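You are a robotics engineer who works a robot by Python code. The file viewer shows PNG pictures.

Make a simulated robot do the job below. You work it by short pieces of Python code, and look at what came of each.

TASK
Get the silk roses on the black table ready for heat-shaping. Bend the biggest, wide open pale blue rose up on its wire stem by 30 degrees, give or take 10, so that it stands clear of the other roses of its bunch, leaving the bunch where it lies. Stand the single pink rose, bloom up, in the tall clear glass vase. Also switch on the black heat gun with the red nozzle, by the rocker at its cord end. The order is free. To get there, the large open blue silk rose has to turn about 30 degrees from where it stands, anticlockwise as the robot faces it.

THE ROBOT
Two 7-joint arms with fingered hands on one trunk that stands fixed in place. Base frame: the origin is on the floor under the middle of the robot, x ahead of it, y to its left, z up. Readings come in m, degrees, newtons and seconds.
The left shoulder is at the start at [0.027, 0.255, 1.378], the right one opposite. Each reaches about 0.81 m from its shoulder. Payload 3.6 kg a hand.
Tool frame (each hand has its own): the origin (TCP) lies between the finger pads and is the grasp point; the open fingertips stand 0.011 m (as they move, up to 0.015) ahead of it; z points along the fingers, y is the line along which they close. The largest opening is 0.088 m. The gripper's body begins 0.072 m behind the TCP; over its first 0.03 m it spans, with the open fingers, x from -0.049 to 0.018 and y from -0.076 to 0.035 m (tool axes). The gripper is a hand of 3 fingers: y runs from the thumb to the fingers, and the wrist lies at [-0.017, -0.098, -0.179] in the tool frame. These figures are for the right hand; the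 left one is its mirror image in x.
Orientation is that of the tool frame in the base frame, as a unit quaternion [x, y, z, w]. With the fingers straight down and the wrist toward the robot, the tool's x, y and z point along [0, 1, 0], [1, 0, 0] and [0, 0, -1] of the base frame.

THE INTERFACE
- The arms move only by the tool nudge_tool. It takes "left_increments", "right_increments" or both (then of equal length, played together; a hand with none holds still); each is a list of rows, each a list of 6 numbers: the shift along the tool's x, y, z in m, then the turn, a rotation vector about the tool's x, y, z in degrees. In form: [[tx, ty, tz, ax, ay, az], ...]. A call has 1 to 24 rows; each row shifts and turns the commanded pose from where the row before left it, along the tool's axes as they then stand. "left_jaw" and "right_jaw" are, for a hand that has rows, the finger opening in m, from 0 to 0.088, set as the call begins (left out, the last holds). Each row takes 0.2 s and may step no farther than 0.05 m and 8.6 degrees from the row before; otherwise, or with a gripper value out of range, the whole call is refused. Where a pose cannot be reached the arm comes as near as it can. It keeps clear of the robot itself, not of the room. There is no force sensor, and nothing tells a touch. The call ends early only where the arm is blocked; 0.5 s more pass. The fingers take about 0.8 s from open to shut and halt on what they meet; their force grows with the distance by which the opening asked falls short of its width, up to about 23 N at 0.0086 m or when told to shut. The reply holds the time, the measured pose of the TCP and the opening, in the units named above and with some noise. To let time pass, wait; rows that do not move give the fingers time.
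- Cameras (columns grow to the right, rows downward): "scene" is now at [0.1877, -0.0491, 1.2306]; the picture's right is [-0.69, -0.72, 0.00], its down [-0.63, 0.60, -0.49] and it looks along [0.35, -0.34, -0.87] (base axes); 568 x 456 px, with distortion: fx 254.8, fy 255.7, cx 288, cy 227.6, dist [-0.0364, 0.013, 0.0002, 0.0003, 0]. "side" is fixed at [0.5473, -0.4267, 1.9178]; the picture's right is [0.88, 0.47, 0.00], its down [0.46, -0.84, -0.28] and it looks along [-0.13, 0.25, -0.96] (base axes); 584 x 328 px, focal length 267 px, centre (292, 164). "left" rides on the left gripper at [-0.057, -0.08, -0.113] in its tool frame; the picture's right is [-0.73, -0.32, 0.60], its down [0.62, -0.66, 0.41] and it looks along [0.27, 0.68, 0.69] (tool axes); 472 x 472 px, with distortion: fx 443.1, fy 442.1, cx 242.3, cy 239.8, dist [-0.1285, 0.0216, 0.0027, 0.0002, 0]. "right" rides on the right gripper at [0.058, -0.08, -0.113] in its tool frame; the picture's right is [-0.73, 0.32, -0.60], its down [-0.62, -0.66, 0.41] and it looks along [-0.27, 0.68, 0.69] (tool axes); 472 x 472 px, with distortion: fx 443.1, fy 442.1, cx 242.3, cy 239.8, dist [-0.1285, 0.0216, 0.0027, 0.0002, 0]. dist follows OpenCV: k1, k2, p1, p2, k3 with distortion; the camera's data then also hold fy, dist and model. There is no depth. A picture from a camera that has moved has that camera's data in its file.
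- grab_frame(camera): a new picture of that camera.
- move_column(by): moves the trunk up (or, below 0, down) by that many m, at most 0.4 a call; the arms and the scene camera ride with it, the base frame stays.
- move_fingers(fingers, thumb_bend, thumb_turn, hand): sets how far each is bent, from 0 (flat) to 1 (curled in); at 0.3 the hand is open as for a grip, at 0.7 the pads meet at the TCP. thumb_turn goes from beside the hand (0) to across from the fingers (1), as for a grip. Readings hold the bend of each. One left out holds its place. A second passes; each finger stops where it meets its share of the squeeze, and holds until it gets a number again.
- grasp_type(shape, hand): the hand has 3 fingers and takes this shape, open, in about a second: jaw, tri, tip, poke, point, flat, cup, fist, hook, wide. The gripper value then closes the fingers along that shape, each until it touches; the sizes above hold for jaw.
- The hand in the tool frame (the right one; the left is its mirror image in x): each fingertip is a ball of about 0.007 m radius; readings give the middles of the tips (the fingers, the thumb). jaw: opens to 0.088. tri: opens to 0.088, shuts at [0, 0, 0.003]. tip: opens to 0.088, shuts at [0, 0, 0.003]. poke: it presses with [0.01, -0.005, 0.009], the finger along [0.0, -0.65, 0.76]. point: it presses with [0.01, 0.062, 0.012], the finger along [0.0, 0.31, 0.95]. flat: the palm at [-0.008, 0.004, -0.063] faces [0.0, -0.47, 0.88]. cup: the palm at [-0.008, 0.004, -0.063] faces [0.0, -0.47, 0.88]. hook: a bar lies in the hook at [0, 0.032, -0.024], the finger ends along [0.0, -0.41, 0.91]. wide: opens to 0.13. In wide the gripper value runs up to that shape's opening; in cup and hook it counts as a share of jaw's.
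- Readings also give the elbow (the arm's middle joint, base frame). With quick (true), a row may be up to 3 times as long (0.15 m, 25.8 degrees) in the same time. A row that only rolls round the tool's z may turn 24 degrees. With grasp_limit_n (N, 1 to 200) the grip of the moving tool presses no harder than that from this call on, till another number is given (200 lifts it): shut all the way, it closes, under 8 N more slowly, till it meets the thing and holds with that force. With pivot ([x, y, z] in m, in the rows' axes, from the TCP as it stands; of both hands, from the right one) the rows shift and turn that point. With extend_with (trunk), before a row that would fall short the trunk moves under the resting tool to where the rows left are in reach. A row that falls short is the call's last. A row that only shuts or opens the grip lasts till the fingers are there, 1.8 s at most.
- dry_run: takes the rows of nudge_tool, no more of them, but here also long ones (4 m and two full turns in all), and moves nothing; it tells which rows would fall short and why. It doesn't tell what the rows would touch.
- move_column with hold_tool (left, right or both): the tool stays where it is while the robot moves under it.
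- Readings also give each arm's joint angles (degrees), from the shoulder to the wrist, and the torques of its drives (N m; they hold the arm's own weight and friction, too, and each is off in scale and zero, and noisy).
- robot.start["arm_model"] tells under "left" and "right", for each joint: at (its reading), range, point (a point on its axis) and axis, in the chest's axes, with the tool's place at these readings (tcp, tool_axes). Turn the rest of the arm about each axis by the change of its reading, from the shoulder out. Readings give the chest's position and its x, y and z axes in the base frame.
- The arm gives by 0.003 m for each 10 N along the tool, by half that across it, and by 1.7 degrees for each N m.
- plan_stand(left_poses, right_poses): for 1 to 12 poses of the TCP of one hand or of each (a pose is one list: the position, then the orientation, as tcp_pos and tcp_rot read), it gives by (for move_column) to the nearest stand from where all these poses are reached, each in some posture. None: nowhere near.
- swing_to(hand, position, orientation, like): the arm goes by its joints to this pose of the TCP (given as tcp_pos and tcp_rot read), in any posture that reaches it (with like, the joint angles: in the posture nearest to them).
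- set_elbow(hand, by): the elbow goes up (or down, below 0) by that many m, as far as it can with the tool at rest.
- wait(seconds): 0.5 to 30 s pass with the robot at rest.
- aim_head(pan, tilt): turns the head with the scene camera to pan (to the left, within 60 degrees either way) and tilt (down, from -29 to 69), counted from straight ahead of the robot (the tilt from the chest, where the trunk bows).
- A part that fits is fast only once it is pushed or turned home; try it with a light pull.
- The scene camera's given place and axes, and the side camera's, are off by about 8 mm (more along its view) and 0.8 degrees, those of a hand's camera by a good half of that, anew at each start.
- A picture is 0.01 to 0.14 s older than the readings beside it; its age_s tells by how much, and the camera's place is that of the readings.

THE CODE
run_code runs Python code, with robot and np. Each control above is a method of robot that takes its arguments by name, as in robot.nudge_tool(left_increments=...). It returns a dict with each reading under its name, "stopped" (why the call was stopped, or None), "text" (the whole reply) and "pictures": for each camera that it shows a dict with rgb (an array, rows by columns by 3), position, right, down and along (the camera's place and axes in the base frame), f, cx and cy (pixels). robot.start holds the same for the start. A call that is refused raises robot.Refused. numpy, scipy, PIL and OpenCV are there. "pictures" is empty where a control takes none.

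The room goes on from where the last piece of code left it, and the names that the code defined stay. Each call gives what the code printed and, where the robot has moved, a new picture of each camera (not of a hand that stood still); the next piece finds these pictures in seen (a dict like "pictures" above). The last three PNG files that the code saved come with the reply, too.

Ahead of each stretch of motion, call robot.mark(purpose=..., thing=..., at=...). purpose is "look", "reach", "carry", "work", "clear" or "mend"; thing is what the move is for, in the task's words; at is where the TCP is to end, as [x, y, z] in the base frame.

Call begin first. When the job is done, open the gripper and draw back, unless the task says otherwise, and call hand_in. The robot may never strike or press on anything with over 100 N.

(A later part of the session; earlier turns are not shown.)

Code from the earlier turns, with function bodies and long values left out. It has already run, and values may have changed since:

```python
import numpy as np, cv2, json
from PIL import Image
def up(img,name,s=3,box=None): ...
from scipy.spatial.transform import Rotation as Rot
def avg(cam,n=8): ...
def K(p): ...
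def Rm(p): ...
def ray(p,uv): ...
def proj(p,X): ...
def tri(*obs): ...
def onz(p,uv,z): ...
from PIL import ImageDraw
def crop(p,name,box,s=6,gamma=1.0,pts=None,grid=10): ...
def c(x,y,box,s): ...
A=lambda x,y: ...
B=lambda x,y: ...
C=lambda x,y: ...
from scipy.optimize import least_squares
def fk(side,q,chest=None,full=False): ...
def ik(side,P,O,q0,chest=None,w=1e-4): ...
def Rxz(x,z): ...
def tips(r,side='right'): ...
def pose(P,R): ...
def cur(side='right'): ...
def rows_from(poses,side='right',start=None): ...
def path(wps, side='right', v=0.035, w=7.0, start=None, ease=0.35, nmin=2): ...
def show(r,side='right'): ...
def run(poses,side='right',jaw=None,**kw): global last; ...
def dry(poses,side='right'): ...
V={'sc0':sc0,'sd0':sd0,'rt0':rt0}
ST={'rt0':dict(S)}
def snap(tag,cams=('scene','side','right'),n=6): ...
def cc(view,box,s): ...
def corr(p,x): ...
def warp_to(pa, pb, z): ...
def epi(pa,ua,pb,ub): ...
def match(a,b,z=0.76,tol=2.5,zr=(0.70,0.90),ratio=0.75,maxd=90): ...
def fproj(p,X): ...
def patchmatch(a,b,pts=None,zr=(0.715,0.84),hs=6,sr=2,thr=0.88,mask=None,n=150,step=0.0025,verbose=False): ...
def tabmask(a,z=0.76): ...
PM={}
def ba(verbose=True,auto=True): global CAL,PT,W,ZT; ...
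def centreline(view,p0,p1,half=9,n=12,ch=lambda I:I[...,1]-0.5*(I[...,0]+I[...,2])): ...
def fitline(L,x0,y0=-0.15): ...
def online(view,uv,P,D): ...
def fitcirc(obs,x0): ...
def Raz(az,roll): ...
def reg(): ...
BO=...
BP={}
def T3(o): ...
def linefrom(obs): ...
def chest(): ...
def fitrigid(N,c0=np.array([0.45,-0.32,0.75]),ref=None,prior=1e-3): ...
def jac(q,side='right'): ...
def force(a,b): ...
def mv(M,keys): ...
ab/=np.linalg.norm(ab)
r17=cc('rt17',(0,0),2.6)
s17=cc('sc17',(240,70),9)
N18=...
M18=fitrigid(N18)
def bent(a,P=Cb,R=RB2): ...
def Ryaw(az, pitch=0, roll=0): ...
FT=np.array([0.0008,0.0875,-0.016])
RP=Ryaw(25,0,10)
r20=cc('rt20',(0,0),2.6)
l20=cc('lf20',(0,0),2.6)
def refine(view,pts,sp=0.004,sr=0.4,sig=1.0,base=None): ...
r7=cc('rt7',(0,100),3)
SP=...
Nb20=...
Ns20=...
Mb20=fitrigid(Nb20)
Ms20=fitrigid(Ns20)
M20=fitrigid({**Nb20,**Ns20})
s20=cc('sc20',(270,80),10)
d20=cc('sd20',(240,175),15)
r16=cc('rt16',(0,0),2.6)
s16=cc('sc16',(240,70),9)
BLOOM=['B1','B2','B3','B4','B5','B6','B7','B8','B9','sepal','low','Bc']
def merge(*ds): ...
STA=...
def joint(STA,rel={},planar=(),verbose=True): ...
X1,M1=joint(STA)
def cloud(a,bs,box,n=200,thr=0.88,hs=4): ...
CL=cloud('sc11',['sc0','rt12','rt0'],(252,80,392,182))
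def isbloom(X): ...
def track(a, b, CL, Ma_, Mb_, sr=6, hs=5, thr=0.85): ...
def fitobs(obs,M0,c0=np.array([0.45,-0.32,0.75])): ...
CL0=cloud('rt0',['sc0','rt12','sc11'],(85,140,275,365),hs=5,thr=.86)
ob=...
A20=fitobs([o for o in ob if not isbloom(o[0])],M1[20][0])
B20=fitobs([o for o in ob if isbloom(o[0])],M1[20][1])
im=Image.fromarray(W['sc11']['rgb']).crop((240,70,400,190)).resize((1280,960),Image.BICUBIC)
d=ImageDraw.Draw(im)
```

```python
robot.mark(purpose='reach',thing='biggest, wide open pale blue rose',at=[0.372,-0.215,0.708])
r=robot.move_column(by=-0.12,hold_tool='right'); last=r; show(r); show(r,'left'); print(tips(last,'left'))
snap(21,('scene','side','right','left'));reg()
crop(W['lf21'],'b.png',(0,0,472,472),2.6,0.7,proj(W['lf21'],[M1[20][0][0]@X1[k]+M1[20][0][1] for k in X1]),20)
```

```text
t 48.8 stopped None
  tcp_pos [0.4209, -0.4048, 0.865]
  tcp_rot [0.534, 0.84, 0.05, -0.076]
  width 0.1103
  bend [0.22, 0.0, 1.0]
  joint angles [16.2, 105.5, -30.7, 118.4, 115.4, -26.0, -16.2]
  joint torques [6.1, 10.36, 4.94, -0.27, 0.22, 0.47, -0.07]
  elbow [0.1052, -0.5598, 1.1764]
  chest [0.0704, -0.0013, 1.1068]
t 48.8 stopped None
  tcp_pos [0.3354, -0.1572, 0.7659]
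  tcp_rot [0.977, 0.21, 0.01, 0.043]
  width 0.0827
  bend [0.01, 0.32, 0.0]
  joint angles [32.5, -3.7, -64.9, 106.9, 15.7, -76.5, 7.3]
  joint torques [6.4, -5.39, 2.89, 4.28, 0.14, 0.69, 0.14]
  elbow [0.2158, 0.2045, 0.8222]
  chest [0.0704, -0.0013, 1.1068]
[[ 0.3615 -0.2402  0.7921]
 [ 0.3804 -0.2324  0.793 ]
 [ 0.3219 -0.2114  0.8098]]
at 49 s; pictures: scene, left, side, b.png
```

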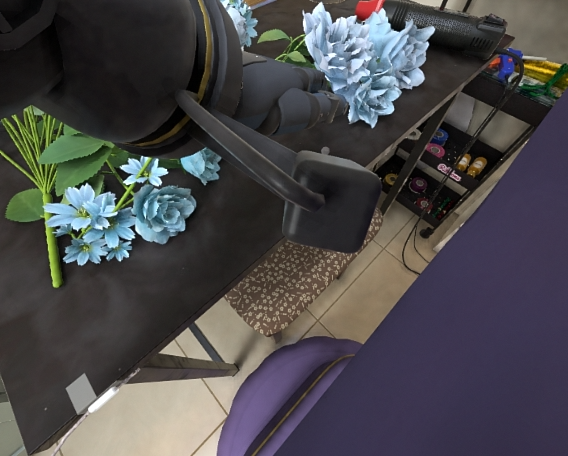

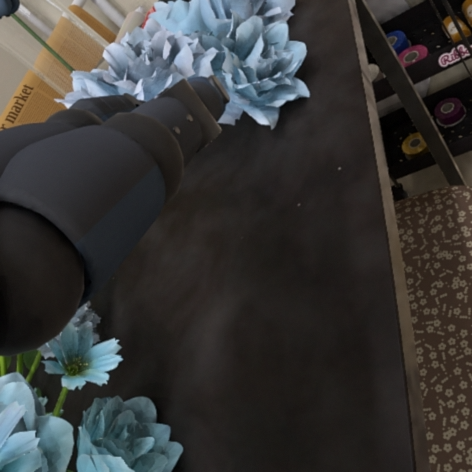

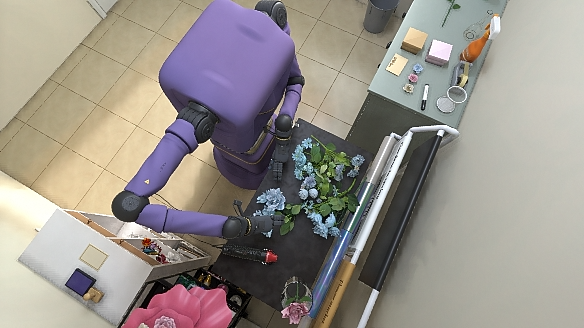

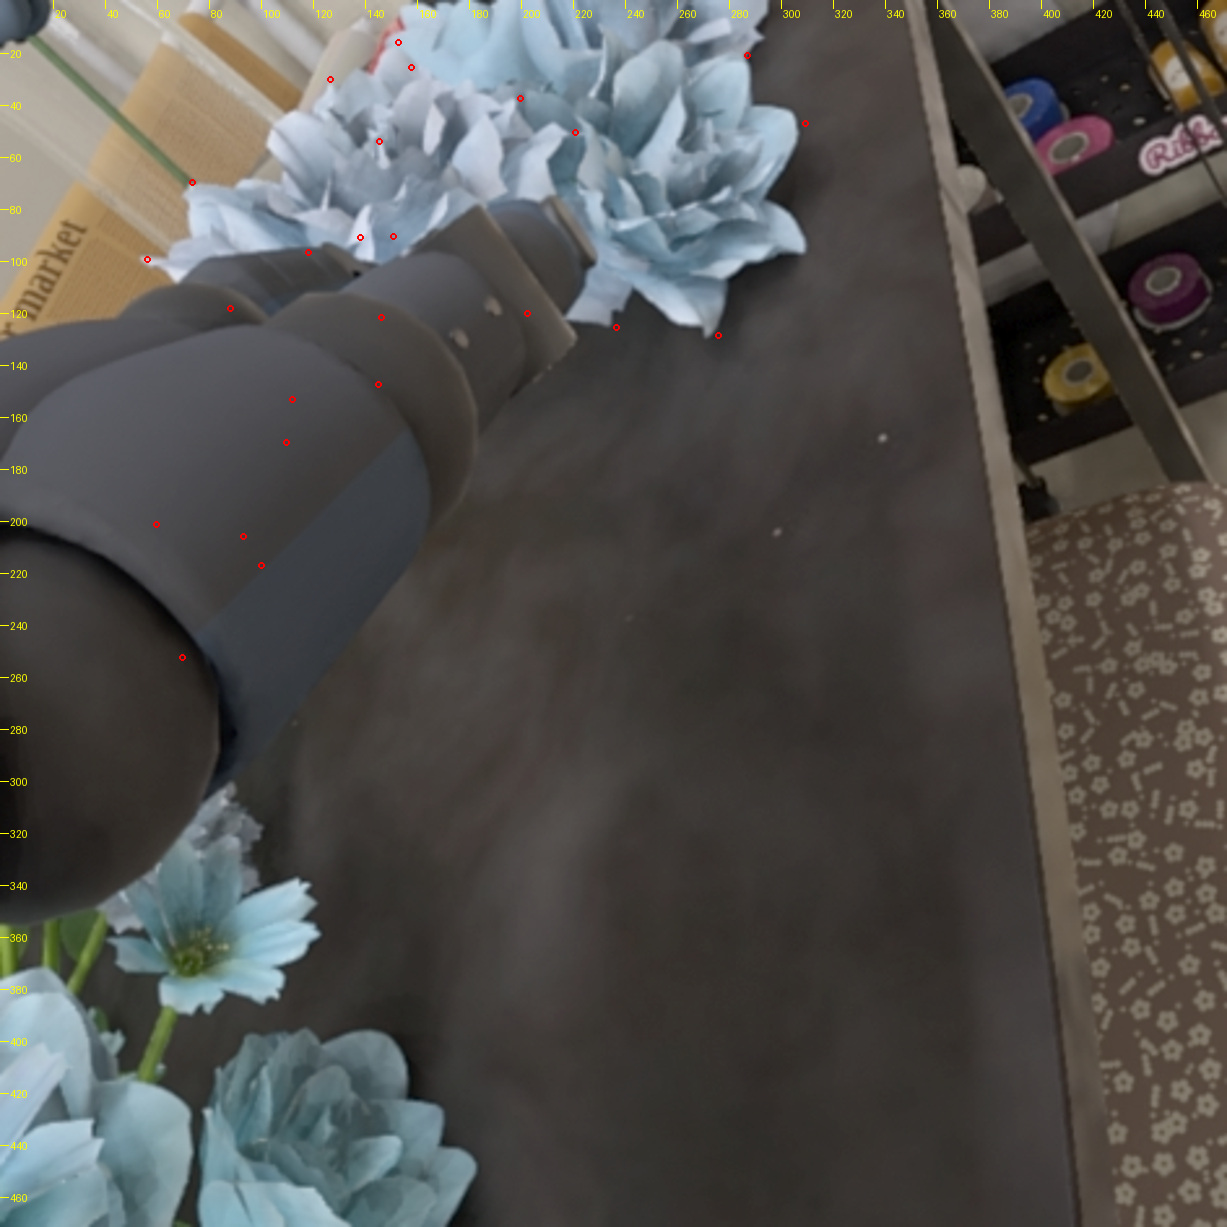

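```python
m=tabmask('rt2'); m[250:]=0
ex=patchmatch('rt2','rt1',mask=m,n=250,thr=.8,hs=5)+patchmatch('rt7','rt2',mask=m,n=250,thr=.82,hs=6)
HP=np.array([q[2] for ms in list(PM.values())+[ex] for q in ms if q[3]<1.2 and q[2][0]<0.5 and -0.245<q[2][1]<0.05 and q[2][2]>0.745 and q[2][0]>0.36])
print(len(HP)); print(HP[HP[:,0]<0.41])
hand=[([x,y,-0.063+0.534*(y-0.004)-0.014],0.013) for x in (-0.005,0.015,0.034) for y in np.linspace(-0.04,0.03,6)]+[([0.017,-0.058,-0.128],0.04),([0.017,-0.098,-0.179],0.05),([-0.057,-0.085,-0.12],0.025)]
def clear(P,R):
    return np.round(min((np.linalg.norm(HP-(P+R@np.array(c_)),axis=1).min()-r_,i) for i,(c_,r_) in enumerate(hand)),3)
Mc=M1[20][0]
tgt=Mc[0]@np.array([0.387,-0.312,0.735])+Mc[1]; tgt[2]=0.7325; print(tgt,'calyx',Mc[0]@[0.412,-0.327,0.755]+Mc[1],'H',Mc[0]@[0.53,-0.256,0.727]+Mc[1])
H=np.array([0.549,-0.258,0.733]);AX=np.array([-0.32,0.947,0]);AX/=np.linalg.norm(AX)
for az,pitch in ((-66,5),(-60,5),(-55,5),(-60,0)):
    R=Ryaw(az,pitch); f=R[:,1]*[1,1,0]; f/=np.linalg.norm(f)
    ps=path([(tgt-0.048*f+[0,0,.016]-R@FT,R),(tgt-0.022*f+[0,0,.003]-R@FT,R),(tgt-R@FT,R)],'left',v=0.015,w=4)
    lift=[bent(a,tgt-R@FT,R) for a in (8,16,24,32,40)]
    print(az,pitch,[clear(*p) for p in ps+lift]); print(robot.dry_run(left_increments=rows_from(ps+lift,'left'))['text'])
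```

```text
195
[[ 0.3957 -0.0496  0.7828]
 [ 0.4064 -0.0647  0.791 ]
 [ 0.3891 -0.0781  0.7846]
 [ 0.3933 -0.0815  0.7874]
 [ 0.3843 -0.0734  0.78  ]
 [ 0.384  -0.0808  0.7792]
 [ 0.403  -0.0612  0.7892]
 [ 0.4018 -0.0698  0.7884]
 [ 0.3988 -0.0561  0.7837]
 [ 0.3815 -0.0906  0.7502]
 [ 0.3652 -0.2222  0.7549]
 [ 0.3632 -0.2361  0.7647]
 [ 0.4066 -0.0644  0.7906]
 [ 0.3893 -0.0779  0.7843]
 [ 0.3837 -0.0733  0.7807]
 [ 0.3797 -0.072   0.7777]
 [ 0.3821 -0.0809  0.7814]
 [ 0.4029 -0.0612  0.7891]
 [ 0.3915 -0.0303  0.7645]
 [ 0.4018 -0.0695  0.7882]
 [ 0.3973 -0.0567  0.7852]
 [ 0.3916 -0.0223  0.7667]
 [ 0.385  -0.0902  0.7452]
 [ 0.3929 -0.067   0.7843]
 [ 0.4036 -0.0611  0.7881]
 [ 0.3903 -0.0791  0.7824]
 [ 0.3652 -0.2223  0.7562]
 [ 0.3952 -0.0806  0.7837]
 [ 0.3851 -0.0814  0.7752]
 [ 0.4006 -0.0824  0.7886]
 [ 0.4073 -0.0665  0.7883]
 [ 0.4038 -0.0696  0.784 ]
 [ 0.3994 -0.0775  0.7869]
 [ 0.4027 -0.056   0.7924]
 [ 0.3853 -0.0737  0.7765]
 [ 0.3655 -0.2219  0.7538]
 [ 0.3634 -0.2362  0.7649]
 [ 0.3816 -0.0739  0.7803]
 [ 0.3867 -0.0787  0.7887]
 [ 0.4029 -0.0602  0.7906]
 [ 0.3967 -0.0559  0.786 ]
 [ 0.4013 -0.0697  0.7913]
 [ 0.3958 -0.0804  0.793 ]
 [ 0.3967 -0.0348  0.769 ]
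 [ 0.3799 -0.0883  0.7545]
 [ 0.3633 -0.2446  0.751 ]
 [ 0.3924 -0.1179  0.7597]
 [ 0.3828 -0.0898  0.7454]
 [ 0.3962 -0.0518  0.7822]
 [ 0.4073 -0.0666  0.7901]
 [ 0.4033 -0.0573  0.7904]
 [ 0.4038 -0.0779  0.7888]
 [ 0.3898 -0.0801  0.7841]
 [ 0.3941 -0.0835  0.7869]
 [ 0.3849 -0.0755  0.7797]
 [ 0.3927 -0.1277  0.7998]
 [ 0.3843 -0.0829  0.7794]
 [ 0.4038 -0.0632  0.7883]
 [ 0.4028 -0.0717  0.7875]
 [ 0.3911 -0.0588  0.7808]
 [ 0.3822 -0.0927  0.7503]
 [ 0.4011 -0.1052  0.7719]
 [ 0.3942 -0.069   0.7832]
 [ 0.4089 -0.098   0.8139]
 [ 0.3948 -0.1073  0.805 ]
 [ 0.4089 -0.1207  0.8107]
 [ 0.407  -0.0818  0.8024]
 [ 0.3933 -0.065   0.7827]
 [ 0.3774 -0.1298  0.8227]
 [ 0.3992 -0.1194  0.8056]
 [ 0.4086 -0.1084  0.8153]
 [ 0.3916 -0.0674  0.7811]
 [ 0.3885 -0.1189  0.8027]
 [ 0.3991 -0.1136  0.8043]
 [ 0.4    -0.12    0.7516]
 [ 0.395  -0.0846  0.7493]
 [ 0.4073 -0.1384  0.7987]
 [ 0.4027 -0.1205  0.803 ]
 [ 0.4041 -0.1095  0.8069]
 [ 0.4034 -0.092   0.7883]
 [ 0.4062 -0.0958  0.8135]
 [ 0.4088 -0.1096  0.7708]
 [ 0.3948 -0.1168  0.7493]
 [ 0.4089 -0.0815  0.802 ]
 [ 0.395  -0.0924  0.8162]
 [ 0.3847 -0.1197  0.7968]
 [ 0.4058 -0.1079  0.8109]]
[ 0.403  -0.2915  0.7325] calyx [ 0.4244 -0.3126  0.7564] H [ 0.5537 -0.261   0.7377]
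-66 5 [array([ 0.004, 15.   ]), array([-0., 14.]), array([ 0.002, 14.   ]), array([ 0.003, 13.   ]), array([-0.004, 18.   ]), array([-0.011, 18.   ]), array([-0.012, 18.   ]), array([-0.009, 18.   ]), array([ 0.006, 18.   ]), array([ 0.019, 16.   ]), array([ 0.026, 17.   ]), array([ 0.035, 17.   ])]
every row is in reach
left fingertips at the last pose, as now bent (base frame): [[0.429, -0.284, 0.836], [0.443, -0.278, 0.823], [0.407, -0.249, 0.867]]
-60 5 [array([ 0.007, 15.   ]), array([ 0.008, 14.   ]), array([ 0.013, 14.   ]), array([ 0.018, 13.   ]), array([0.009, 5.   ]), array([-0.001,  5.   ]), array([-0.002,  5.   ]), array([ 0.001, 18.   ]), array([ 0.011, 18.   ]), array([ 0.023, 17.   ]), array([ 0.029, 17.   ]), array([ 0.038, 17.   ])]
every row is in reach
left fingertips at the last pose, as now bent (base frame): [[0.429, -0.285, 0.836], [0.442, -0.276, 0.823], [0.405, -0.254, 0.87]]
-55 5 [array([ 0.012, 15.   ]), array([ 0.017, 15.   ]), array([ 0.025, 14.   ]), array([ 0.025, 11.   ]), array([0.011, 5.   ]), array([-0.,  5.]), array([-0.,  5.]), array([ 0.012, 18.   ]), array([ 0.018, 18.   ]), array([ 0.028, 17.   ]), array([ 0.033, 17.   ]), array([ 0.041, 17.   ])]
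every row is in reach
left fingertips at the last pose, as now bent (base frame): [[0.43, -0.286, 0.835], [0.442, -0.276, 0.823], [0.404, -0.258, 0.871]]
-60 0 [array([ 0.008, 15.   ]), array([ 0.009, 14.   ]), array([ 0.014, 13.   ]), array([0.013, 5.   ]), array([0.003, 5.   ]), array([0.005, 5.   ]), array([ 0.011, 18.   ]), array([ 0.024, 18.   ]), array([ 0.027, 17.   ]), array([ 0.034, 17.   ]), array([ 0.043, 17.   ])]
every row is in reach
left fingertips at the last pose, as now bent (base frame): [[0.429, -0.286, 0.836], [0.442, -0.277, 0.823], [0.408, -0.255, 0.872]]
at 49 s; pictures: scene, side
```

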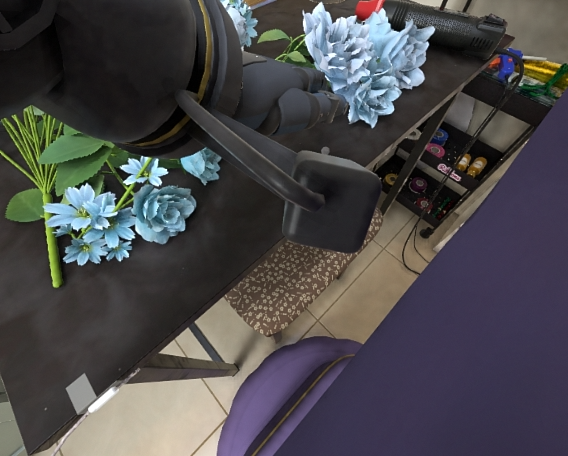

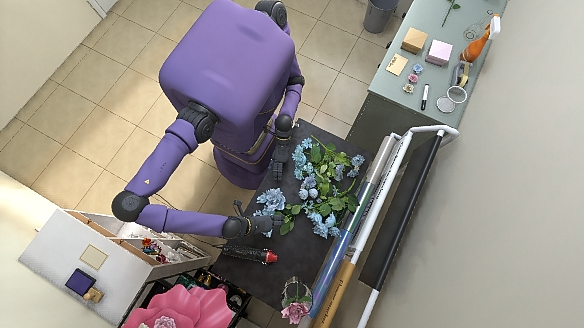

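```python
RL=Ryaw(-58,3); f=RL[:,1]*[1,1,0]; f/=np.linalg.norm(f)
tgt=np.array([0.404,-0.291,0.7325]); PL=tgt-RL@FT
pl=path([(PL-0.048*f+[0,0,.017],RL),(PL-0.024*f+[0,0,.003],RL),(PL,RL)],'left',v=0.012,w=4,ease=.5)
pin=Mc[0]@np.array([0.421,-0.411,0.785])+Mc[1]; print('pin',pin,len(pl))
PP=np.array([pin[0],pin[1],0.825])
P0,R0=cur(); n=len(pl)
pr=[(P0+(PP-P0)*(3*u*u-2*u**3),RP) for u in np.arange(1,n+1)/n]
robot.mark(purpose='reach',thing='biggest, wide open pale blue rose',at=list(map(float,PL)))
r=robot.nudge_tool(left_increments=rows_from(pl,'left'),right_increments=rows_from(pr),right_jaw=0.001,grasp_limit_n=200); last=r; show(r); show(r,'left'); print(tips(last,'left'),tips(last))
snap(22,('scene','side','right','left'));reg()
PX=lambda M:[M[0]@X1[k]+M[1] for k in X1]
crop(W['lf22'],'a.png',(60,0,400,260),3.6,0.7,proj(W['lf22'],PX(Mc)),20)
crop(W['sc22'],'b.png',(250,0,450,160),6.5,0.6,np.r_[proj(W['sc22'],PX(Mc)),proj(W['sc22'],tips(last,'left'))])
crop(W['rt22'],'c.png',(0,0,472,472),2.6,0.7,proj(W['rt22'],PX(Mc)),20)
```

```text
pin [ 0.4177 -0.3995  0.7775] 9
t 51.1 stopped None
  tcp_pos [0.4174, -0.3981, 0.8243]
  tcp_rot [0.535, 0.841, 0.045, -0.074]
  width 0.0748
  bend [0.51, 0.0, 1.0]
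  joint angles [8.8, 101.4, -28.1, 117.9, 105.2, -22.5, -10.6]
  joint torques [5.99, 10.13, 4.93, 0.16, 0.13, 0.41, -0.04]
  elbow [0.1157, -0.5631, 1.1513]
  chest [0.0704, -0.002, 1.1071]
t 51.1 stopped None
  tcp_pos [0.3572, -0.2168, 0.7099]
  tcp_rot [0.962, 0.272, 0.006, 0.024]
  width 0.0827
  bend [0.01, 0.32, 0.0]
  joint angles [45.8, -10.4, -79.9, 84.0, 15.6, -63.4, 28.8]
  joint torques [8.02, -6.7, 4.55, 4.0, -0.17, 0.68, 0.11]
  elbow [0.2652, 0.1691, 0.8598]
  chest [0.0704, -0.002, 1.1071]
[[ 0.3942 -0.2966  0.7328]
 [ 0.412  -0.2864  0.7336]
 [ 0.3517 -0.2737  0.7522]] [[ 0.438  -0.3772  0.8227]
 [ 0.4466 -0.3953  0.8202]
 [ 0.3614 -0.4247  0.8291]]
at 52 s; pictures: scene, right, left, side, a.png, b.png, c.png
```

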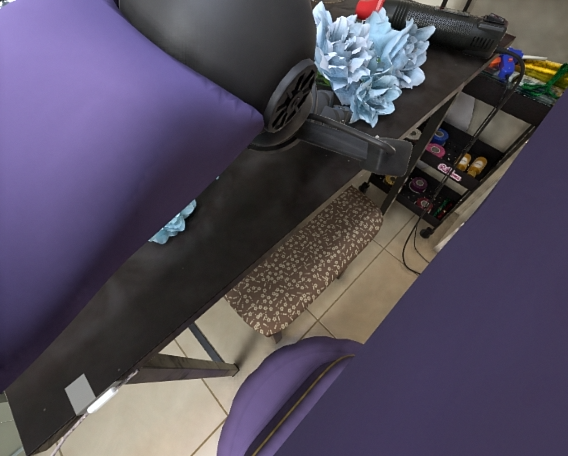

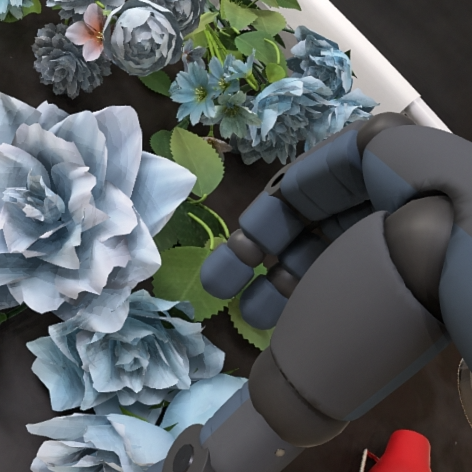

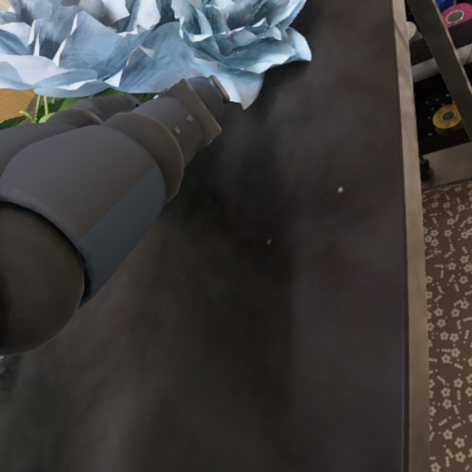

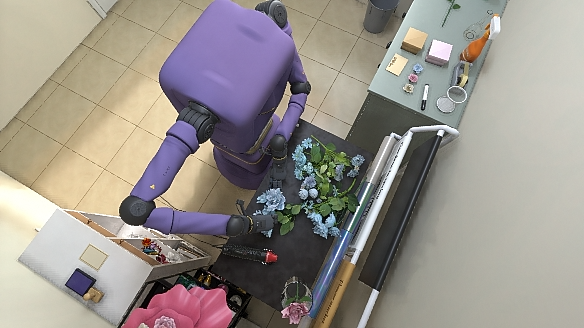

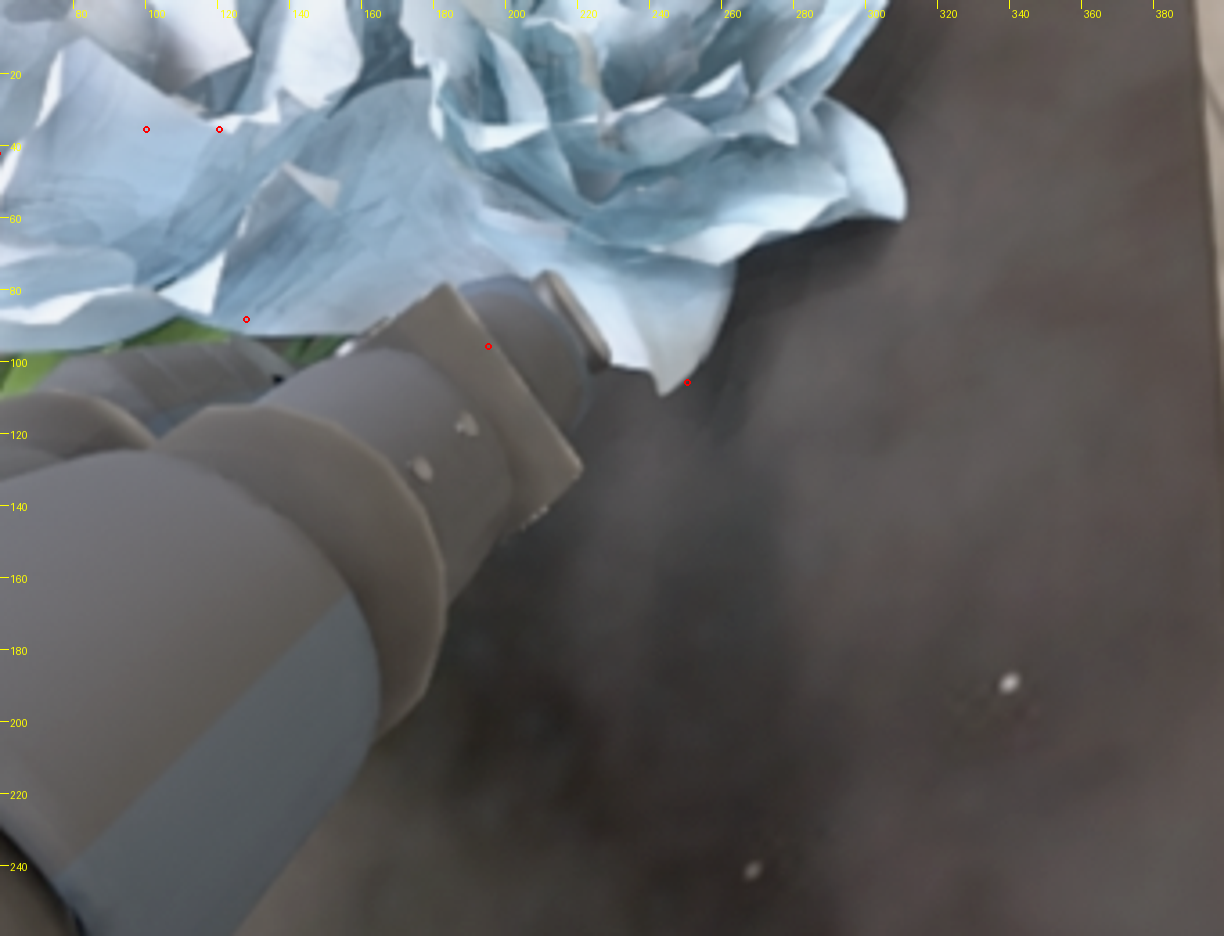

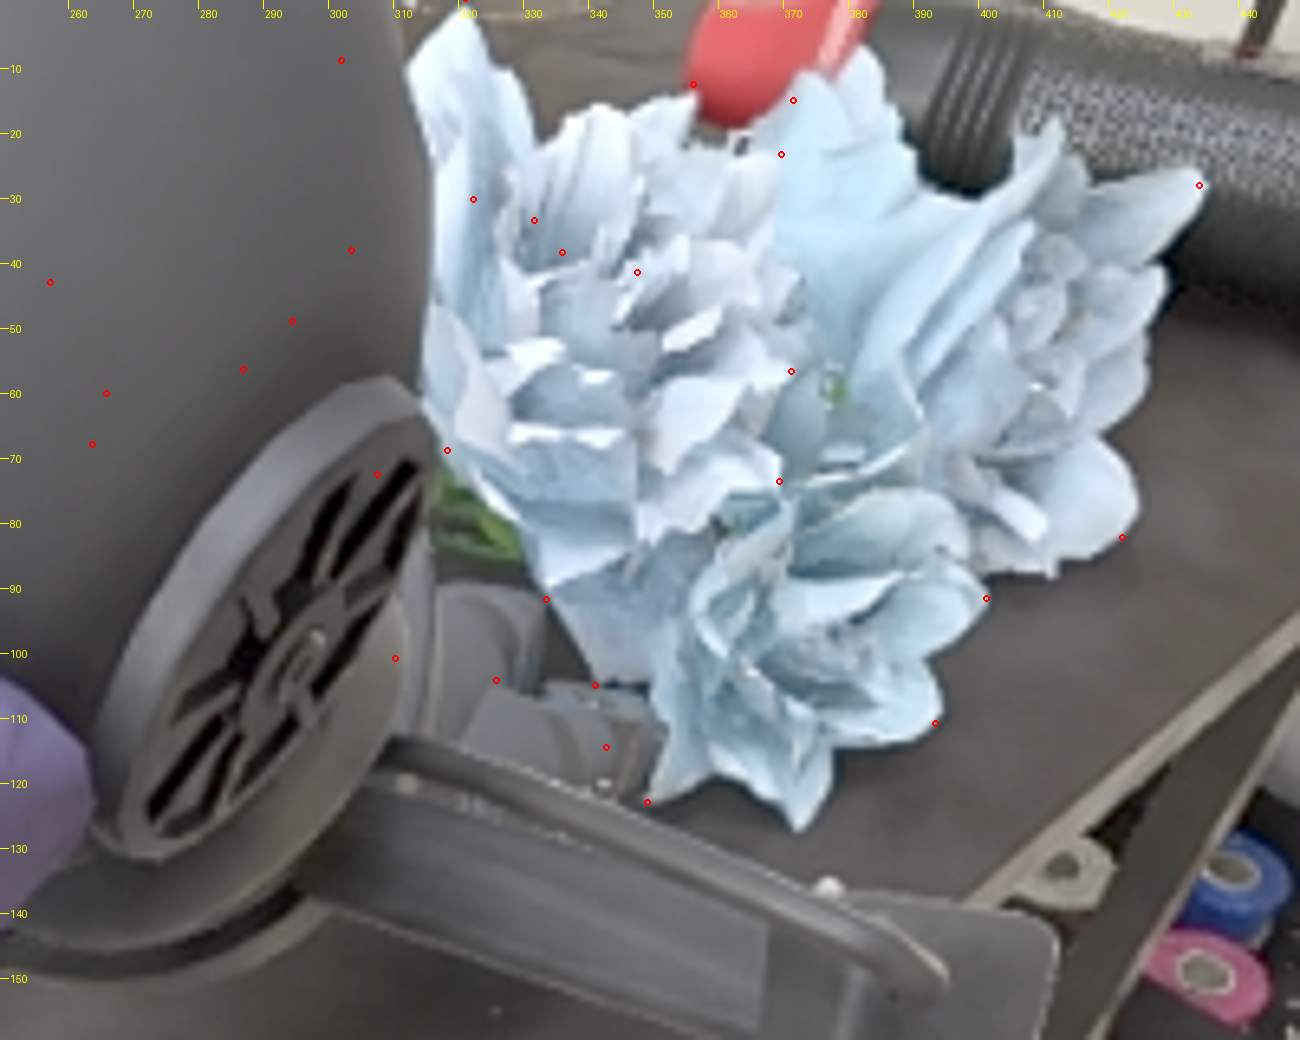

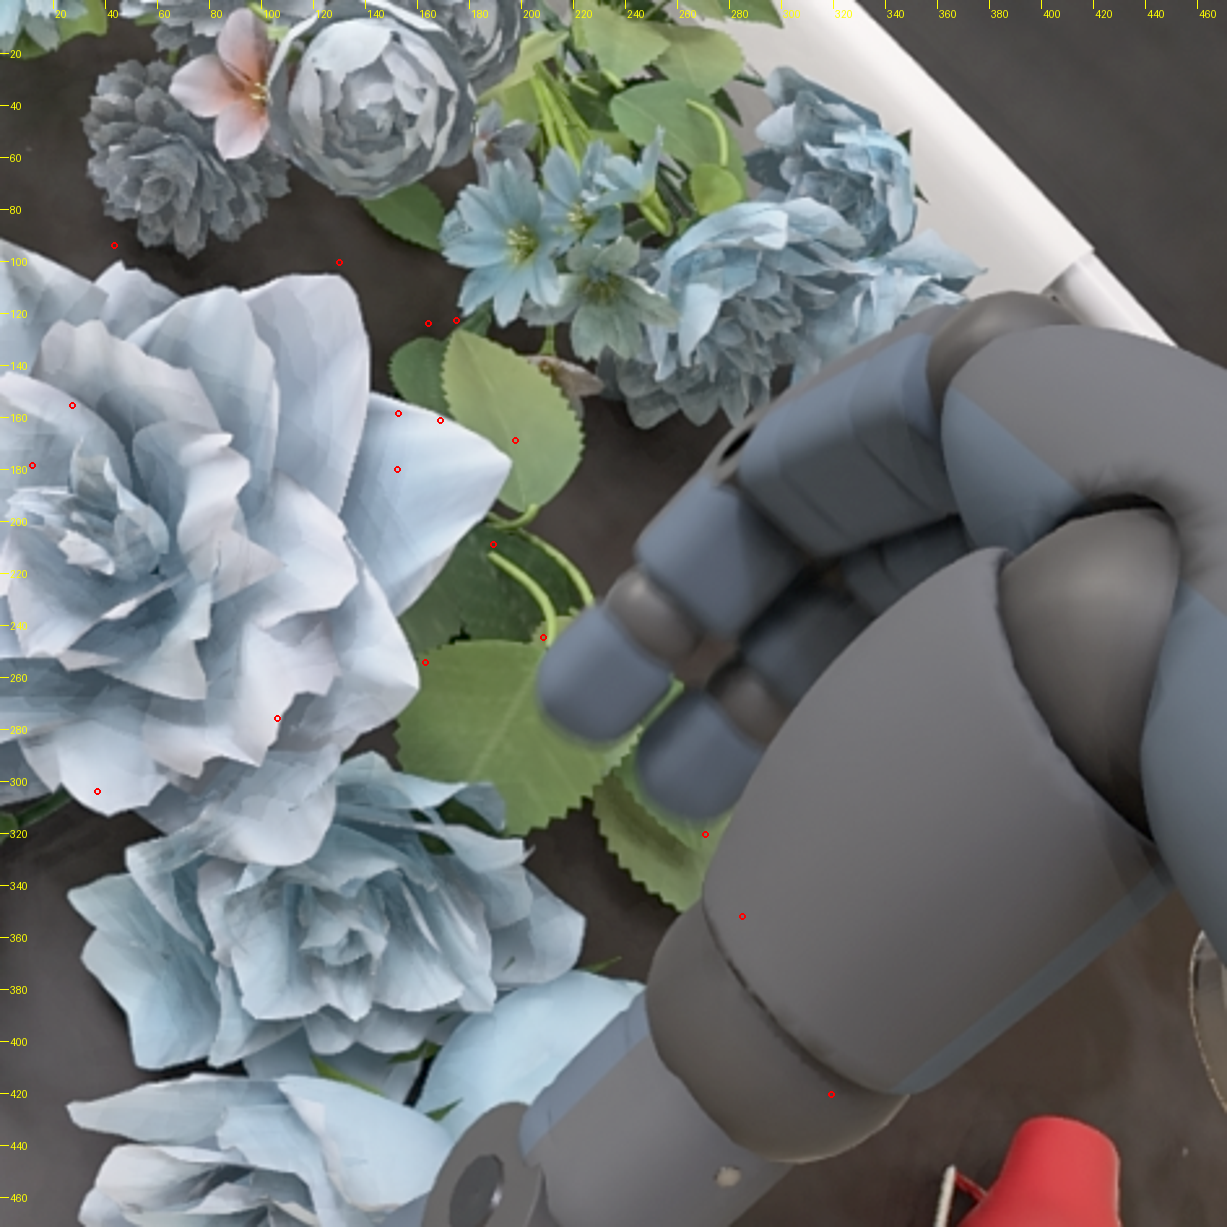

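```python
p=robot.grab_frame(camera='right'); print(p['text'])
up(p['pictures']['right']['rgb'],'a.png',1.5)
print(last['text'])
```

```text
taken
time_s: 51.1
left_tcp_pos: [0.3572, -0.2168, 0.7099]
left_tcp_rot: [0.962, 0.272, 0.006, 0.024]
left_width: 0.0827
left_shape: flat
left_bend: [0.01, 0.32, 0.0]
left_fingertips: [[-0.0103, 0.0884, -0.0185], [0.0102, 0.0891, -0.0193], [-0.0345, 0.0476, -0.0399]]
left_joint angles: [45.8, -10.4, -79.9, 84.0, 15.6, -63.4, 28.8]
left_joint torques: [8.02, -6.7, 4.55, 4.0, -0.17, 0.68, 0.11]
left_elbow: [0.2652, 0.1691, 0.8598]
right_tcp_pos: [0.4174, -0.3981, 0.8243]
right_tcp_rot: [0.535, 0.841, 0.045, -0.074]
right_width: 0.0748
right_shape: wide
right_bend: [0.51, 0.0, 1.0]
right_fingertips: [[0.0098, 0.0275, 0.0032], [-0.0104, 0.0276, 0.0022], [0.0004, -0.062, -0.0046]]
right_joint angles: [8.8, 101.4, -28.1, 117.9, 105.2, -22.5, -10.6]
right_joint torques: [5.99, 10.13, 4.93, 0.16, 0.13, 0.41, -0.04]
right_elbow: [0.1157, -0.5631, 1.1513]
left joints allow a turn about the tool's z of: [70.0, -10.0]
right joints allow a turn about the tool's z of: [0.0, -180.0]
trunk travel left (down, up): [-0.25, 0.508]
chest position: [0.0704, -0.002, 1.1071]
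chest axes: [[0.9841, 0.0003, -0.1774], [0.0, 1.0, 0.0018], [0.1774, -0.0018, 0.9841]]
head pan, tilt: [-43.7, 60.6]
at 54 s; pictures: a.png
```

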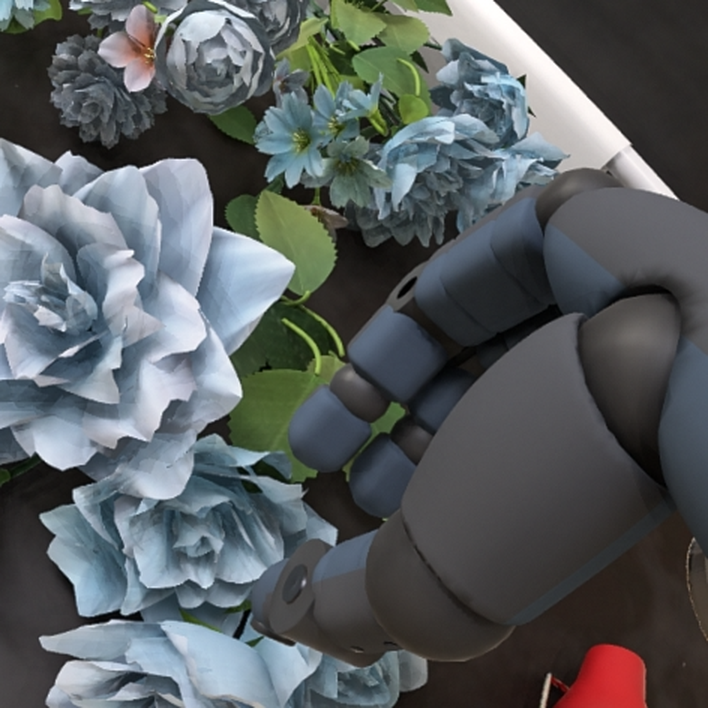

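```python
PP2=np.array([0.418,-0.400,0.788])
pr=path([(PP2,RP)],start=(PP,RP),v=0.006,ease=.8)
t=robot.dry_run(right_increments=rows_from(pr,start=(PP,RP)))['text']; print(t,len(pr))
robot.mark(purpose='reach',thing='bunch of the blue rose',at=list(map(float,PP2)))
r=robot.nudge_tool(right_increments=rows_from(pr,start=(PP,RP))); last=r; show(r); print(r['right_fingertips'],tips(last))
snap(23,('scene','side','right','left'));reg();print(force(ST['rt22'],last))
crop(W['sc23'],'b.png',(250,0,450,160),6.5,0.6,np.r_[proj(W['sc23'],PX(Mc)),proj(W['sc23'],tips(last))])
crop(W['rt23'],'c.png',(0,0,472,472),2.6,0.7,proj(W['rt23'],PX(Mc)),20)
```

```text
every row is in reach
right fingertips at the last pose, as now bent (base frame): [[0.416, -0.389, 0.787], [0.425, -0.407, 0.784], [0.401, -0.407, 0.785]] 7
t 56.5 stopped None
  tcp_pos [0.419, -0.3998, 0.7896]
  tcp_rot [0.535, 0.841, 0.046, -0.073]
  width 0.0
  bend [0.73, 0.73, 1.0]
  joint angles [5.5, 94.5, -26.6, 114.7, 98.0, -23.5, -9.2]
  joint torques [4.68, 9.12, 4.73, 0.47, 0.03, 0.25, -0.04]
  elbow [0.113, -0.5665, 1.1149]
  chest [0.0701, -0.002, 1.1072]
[[0.0099, 0.0019, 0.0017], [-0.0094, 0.001, 0.0026], [-0.0004, -0.0028, 0.0009]] [[ 0.4165 -0.3899  0.7896]
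 [ 0.4236 -0.4074  0.7854]
 [ 0.4166 -0.4012  0.7886]]
(array([-1.2215, -1.7705,  3.6322]), array([-4.6345, -4.6662,  4.8328,  0.9052, -0.6681,  0.1868]))
at 56 s; pictures: scene, right, side, b.png, c.png
```

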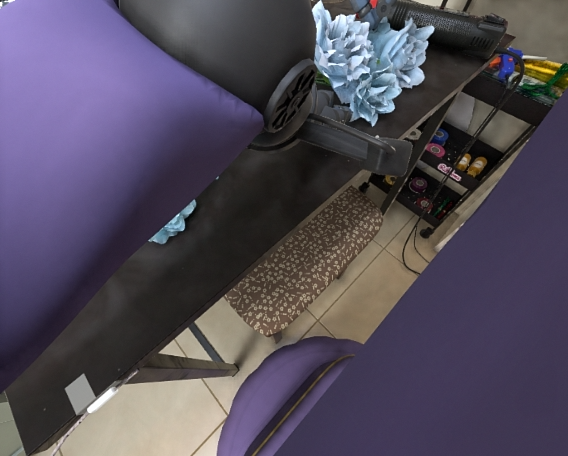

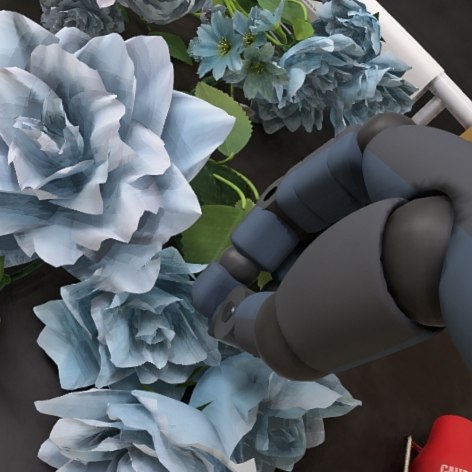

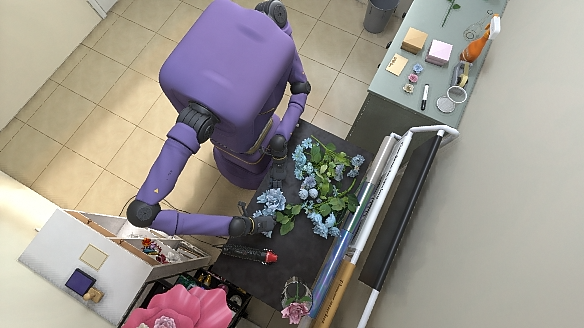

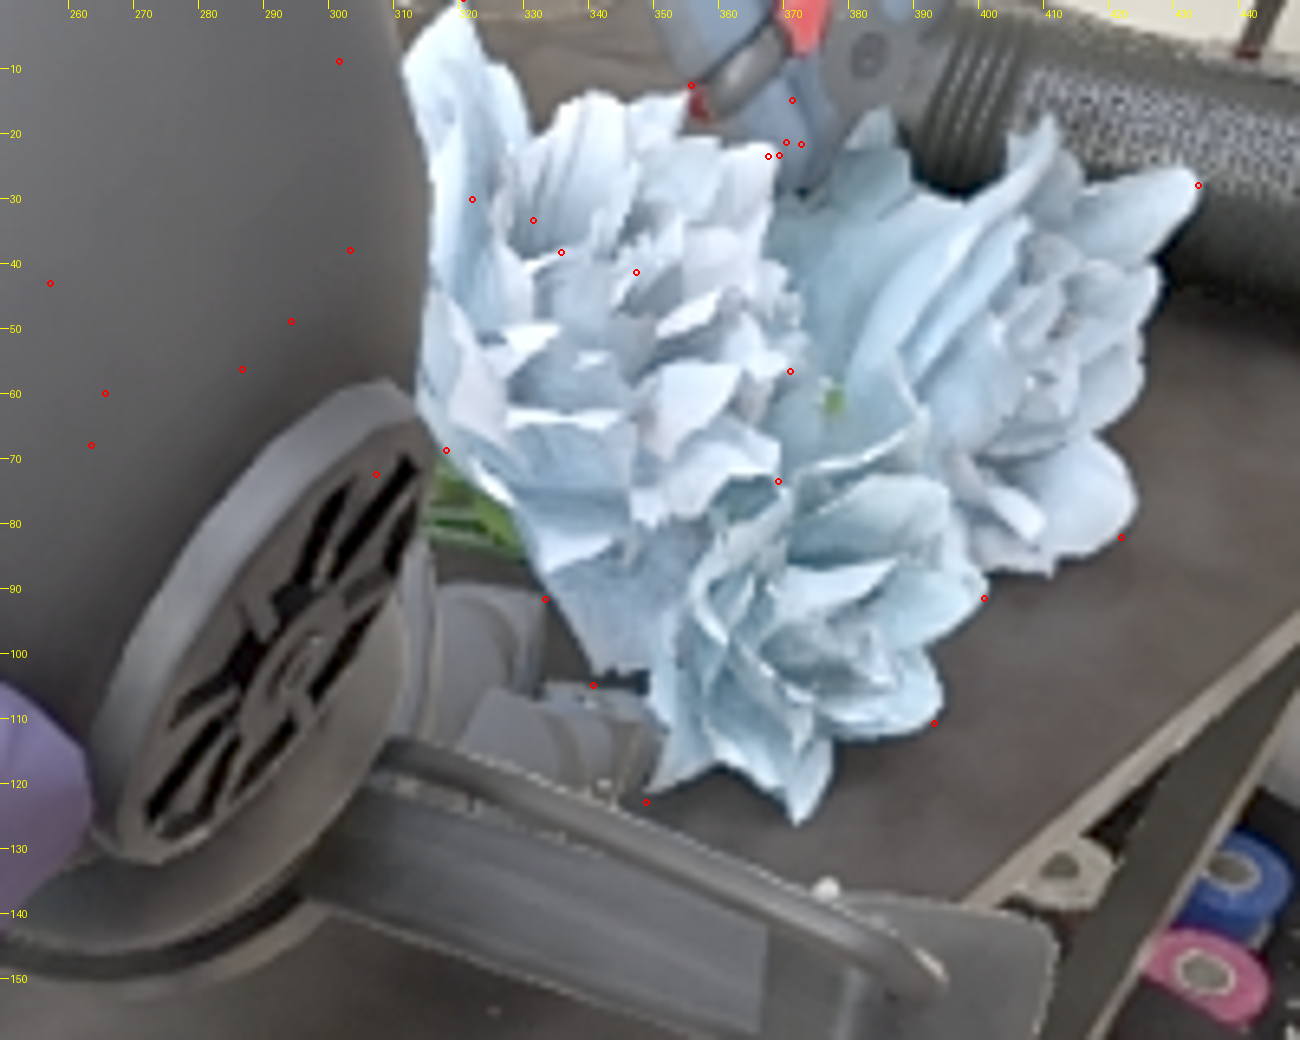

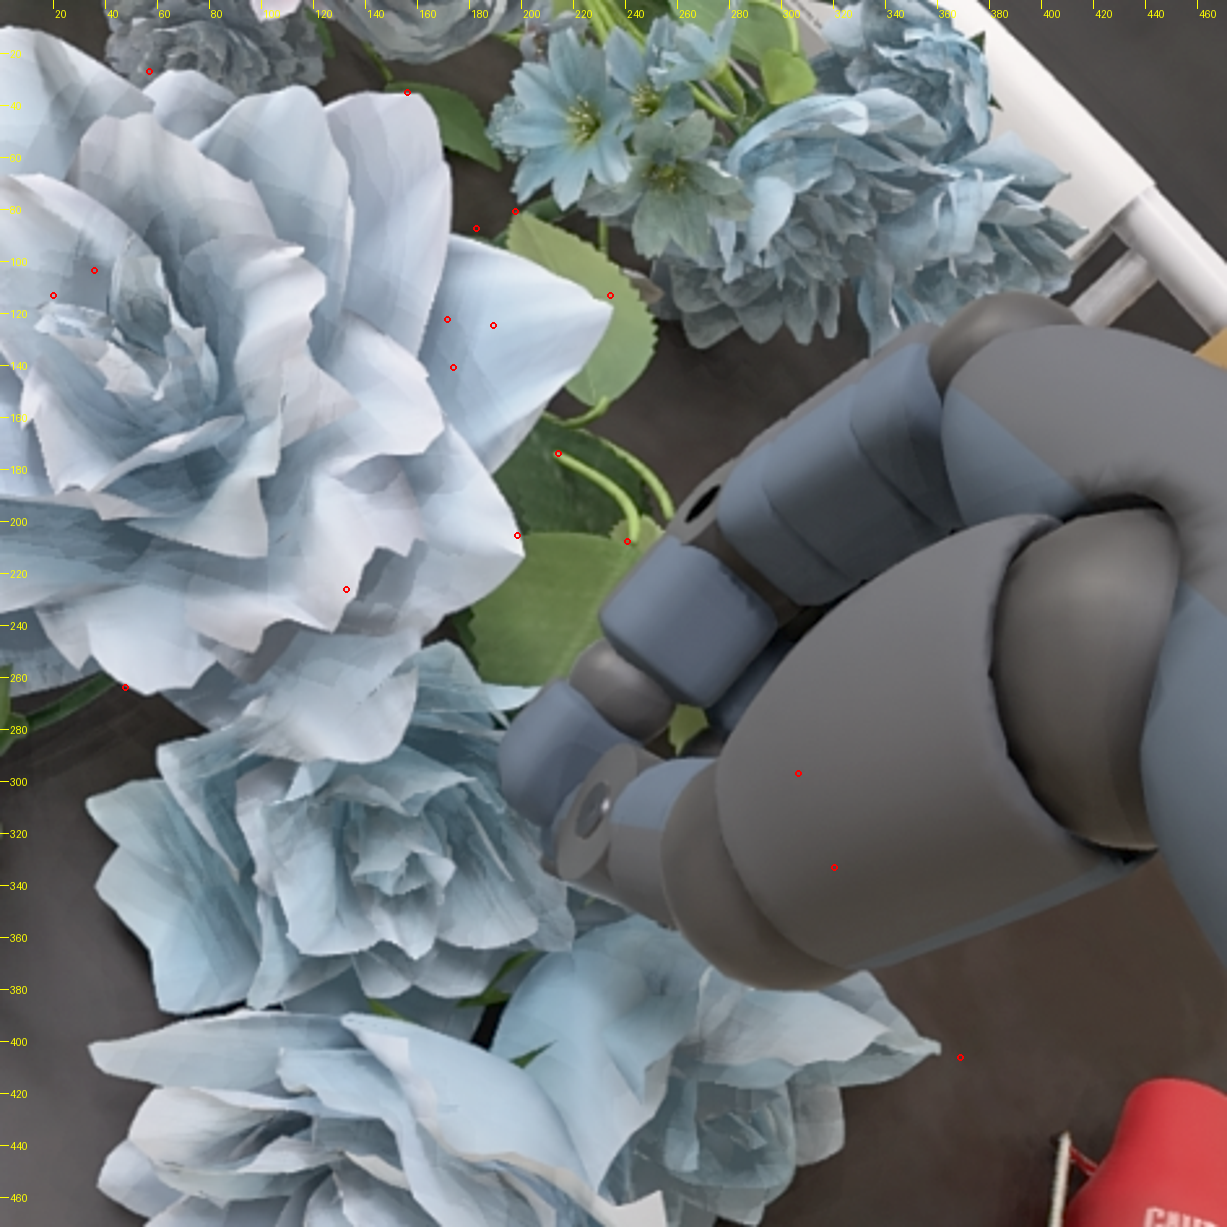

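```python
robot.mark(purpose='work',thing='biggest, wide open pale blue rose',at=list(map(float,bent(36,PL,RL)[0])))
rows=rows_from([bent(a,PL,RL) for a in (1.5,4,7,10,12.5,14.7,16)],'left',start=(PL,RL))
r=robot.nudge_tool(left_increments=rows); last=r; show(r); show(r,'left'); print(r['left_fingertips'],tips(last,'left'))
snap(24,('scene','side','right','left'));reg();print(force(ST['rt22'],last))
crop(W['sc24'],'b.png',(250,0,450,160),6.5,0.6,np.r_[proj(W['sc24'],PX(Mc)),proj(W['sc24'],tips(last,'left'))])
crop(W['rt24'],'c.png',(0,0,472,472),2.6,0.7,proj(W['rt24'],PX(Mc)),20)
crop(W['lf24'],'a.png',(0,0,400,260),3.2,0.7,proj(W['lf24'],PX(Mc)),20)
```

```text
t 58.2 stopped None
  tcp_pos [0.4196, -0.4001, 0.7891]
  tcp_rot [0.535, 0.841, 0.045, -0.074]
  width 0.0
  bend [0.73, 0.73, 1.0]
  joint angles [5.5, 94.0, -26.4, 114.5, 97.6, -23.8, -9.2]
  joint torques [5.09, 10.1, 4.68, 0.61, 0.13, 0.45, -0.06]
  elbow [0.1156, -0.5675, 1.1124]
  chest [0.0711, -0.0015, 1.1069]
t 58.2 stopped None
  tcp_pos [0.3572, -0.2161, 0.7587]
  tcp_rot [0.952, 0.273, -0.133, 0.029]
  width 0.0827
  bend [0.0, 0.32, 0.0]
  joint angles [58.7, -7.5, -81.3, 85.4, 41.4, -59.9, 34.8]
  joint torques [10.27, -5.04, 5.77, 3.39, 0.11, 0.65, 0.09]
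  elbow [0.3206, 0.1856, 0.9055]
  chest [0.0711, -0.0015, 1.1069]
[[-0.0092, 0.088, -0.0174], [0.0099, 0.0886, -0.0178], [-0.0345, 0.0476, -0.0399]] [[ 0.4003 -0.2933  0.7764]
 [ 0.4163 -0.284   0.7716]
 [ 0.3637 -0.2691  0.8056]]
(array([ 1.3128, -0.4151,  0.2697]), array([ 3.6705, -0.9835,  0.0333,  0.2845,  0.6329,  0.4449]))
at 58 s; pictures: scene, left, side, b.png, c.png, a.png
```

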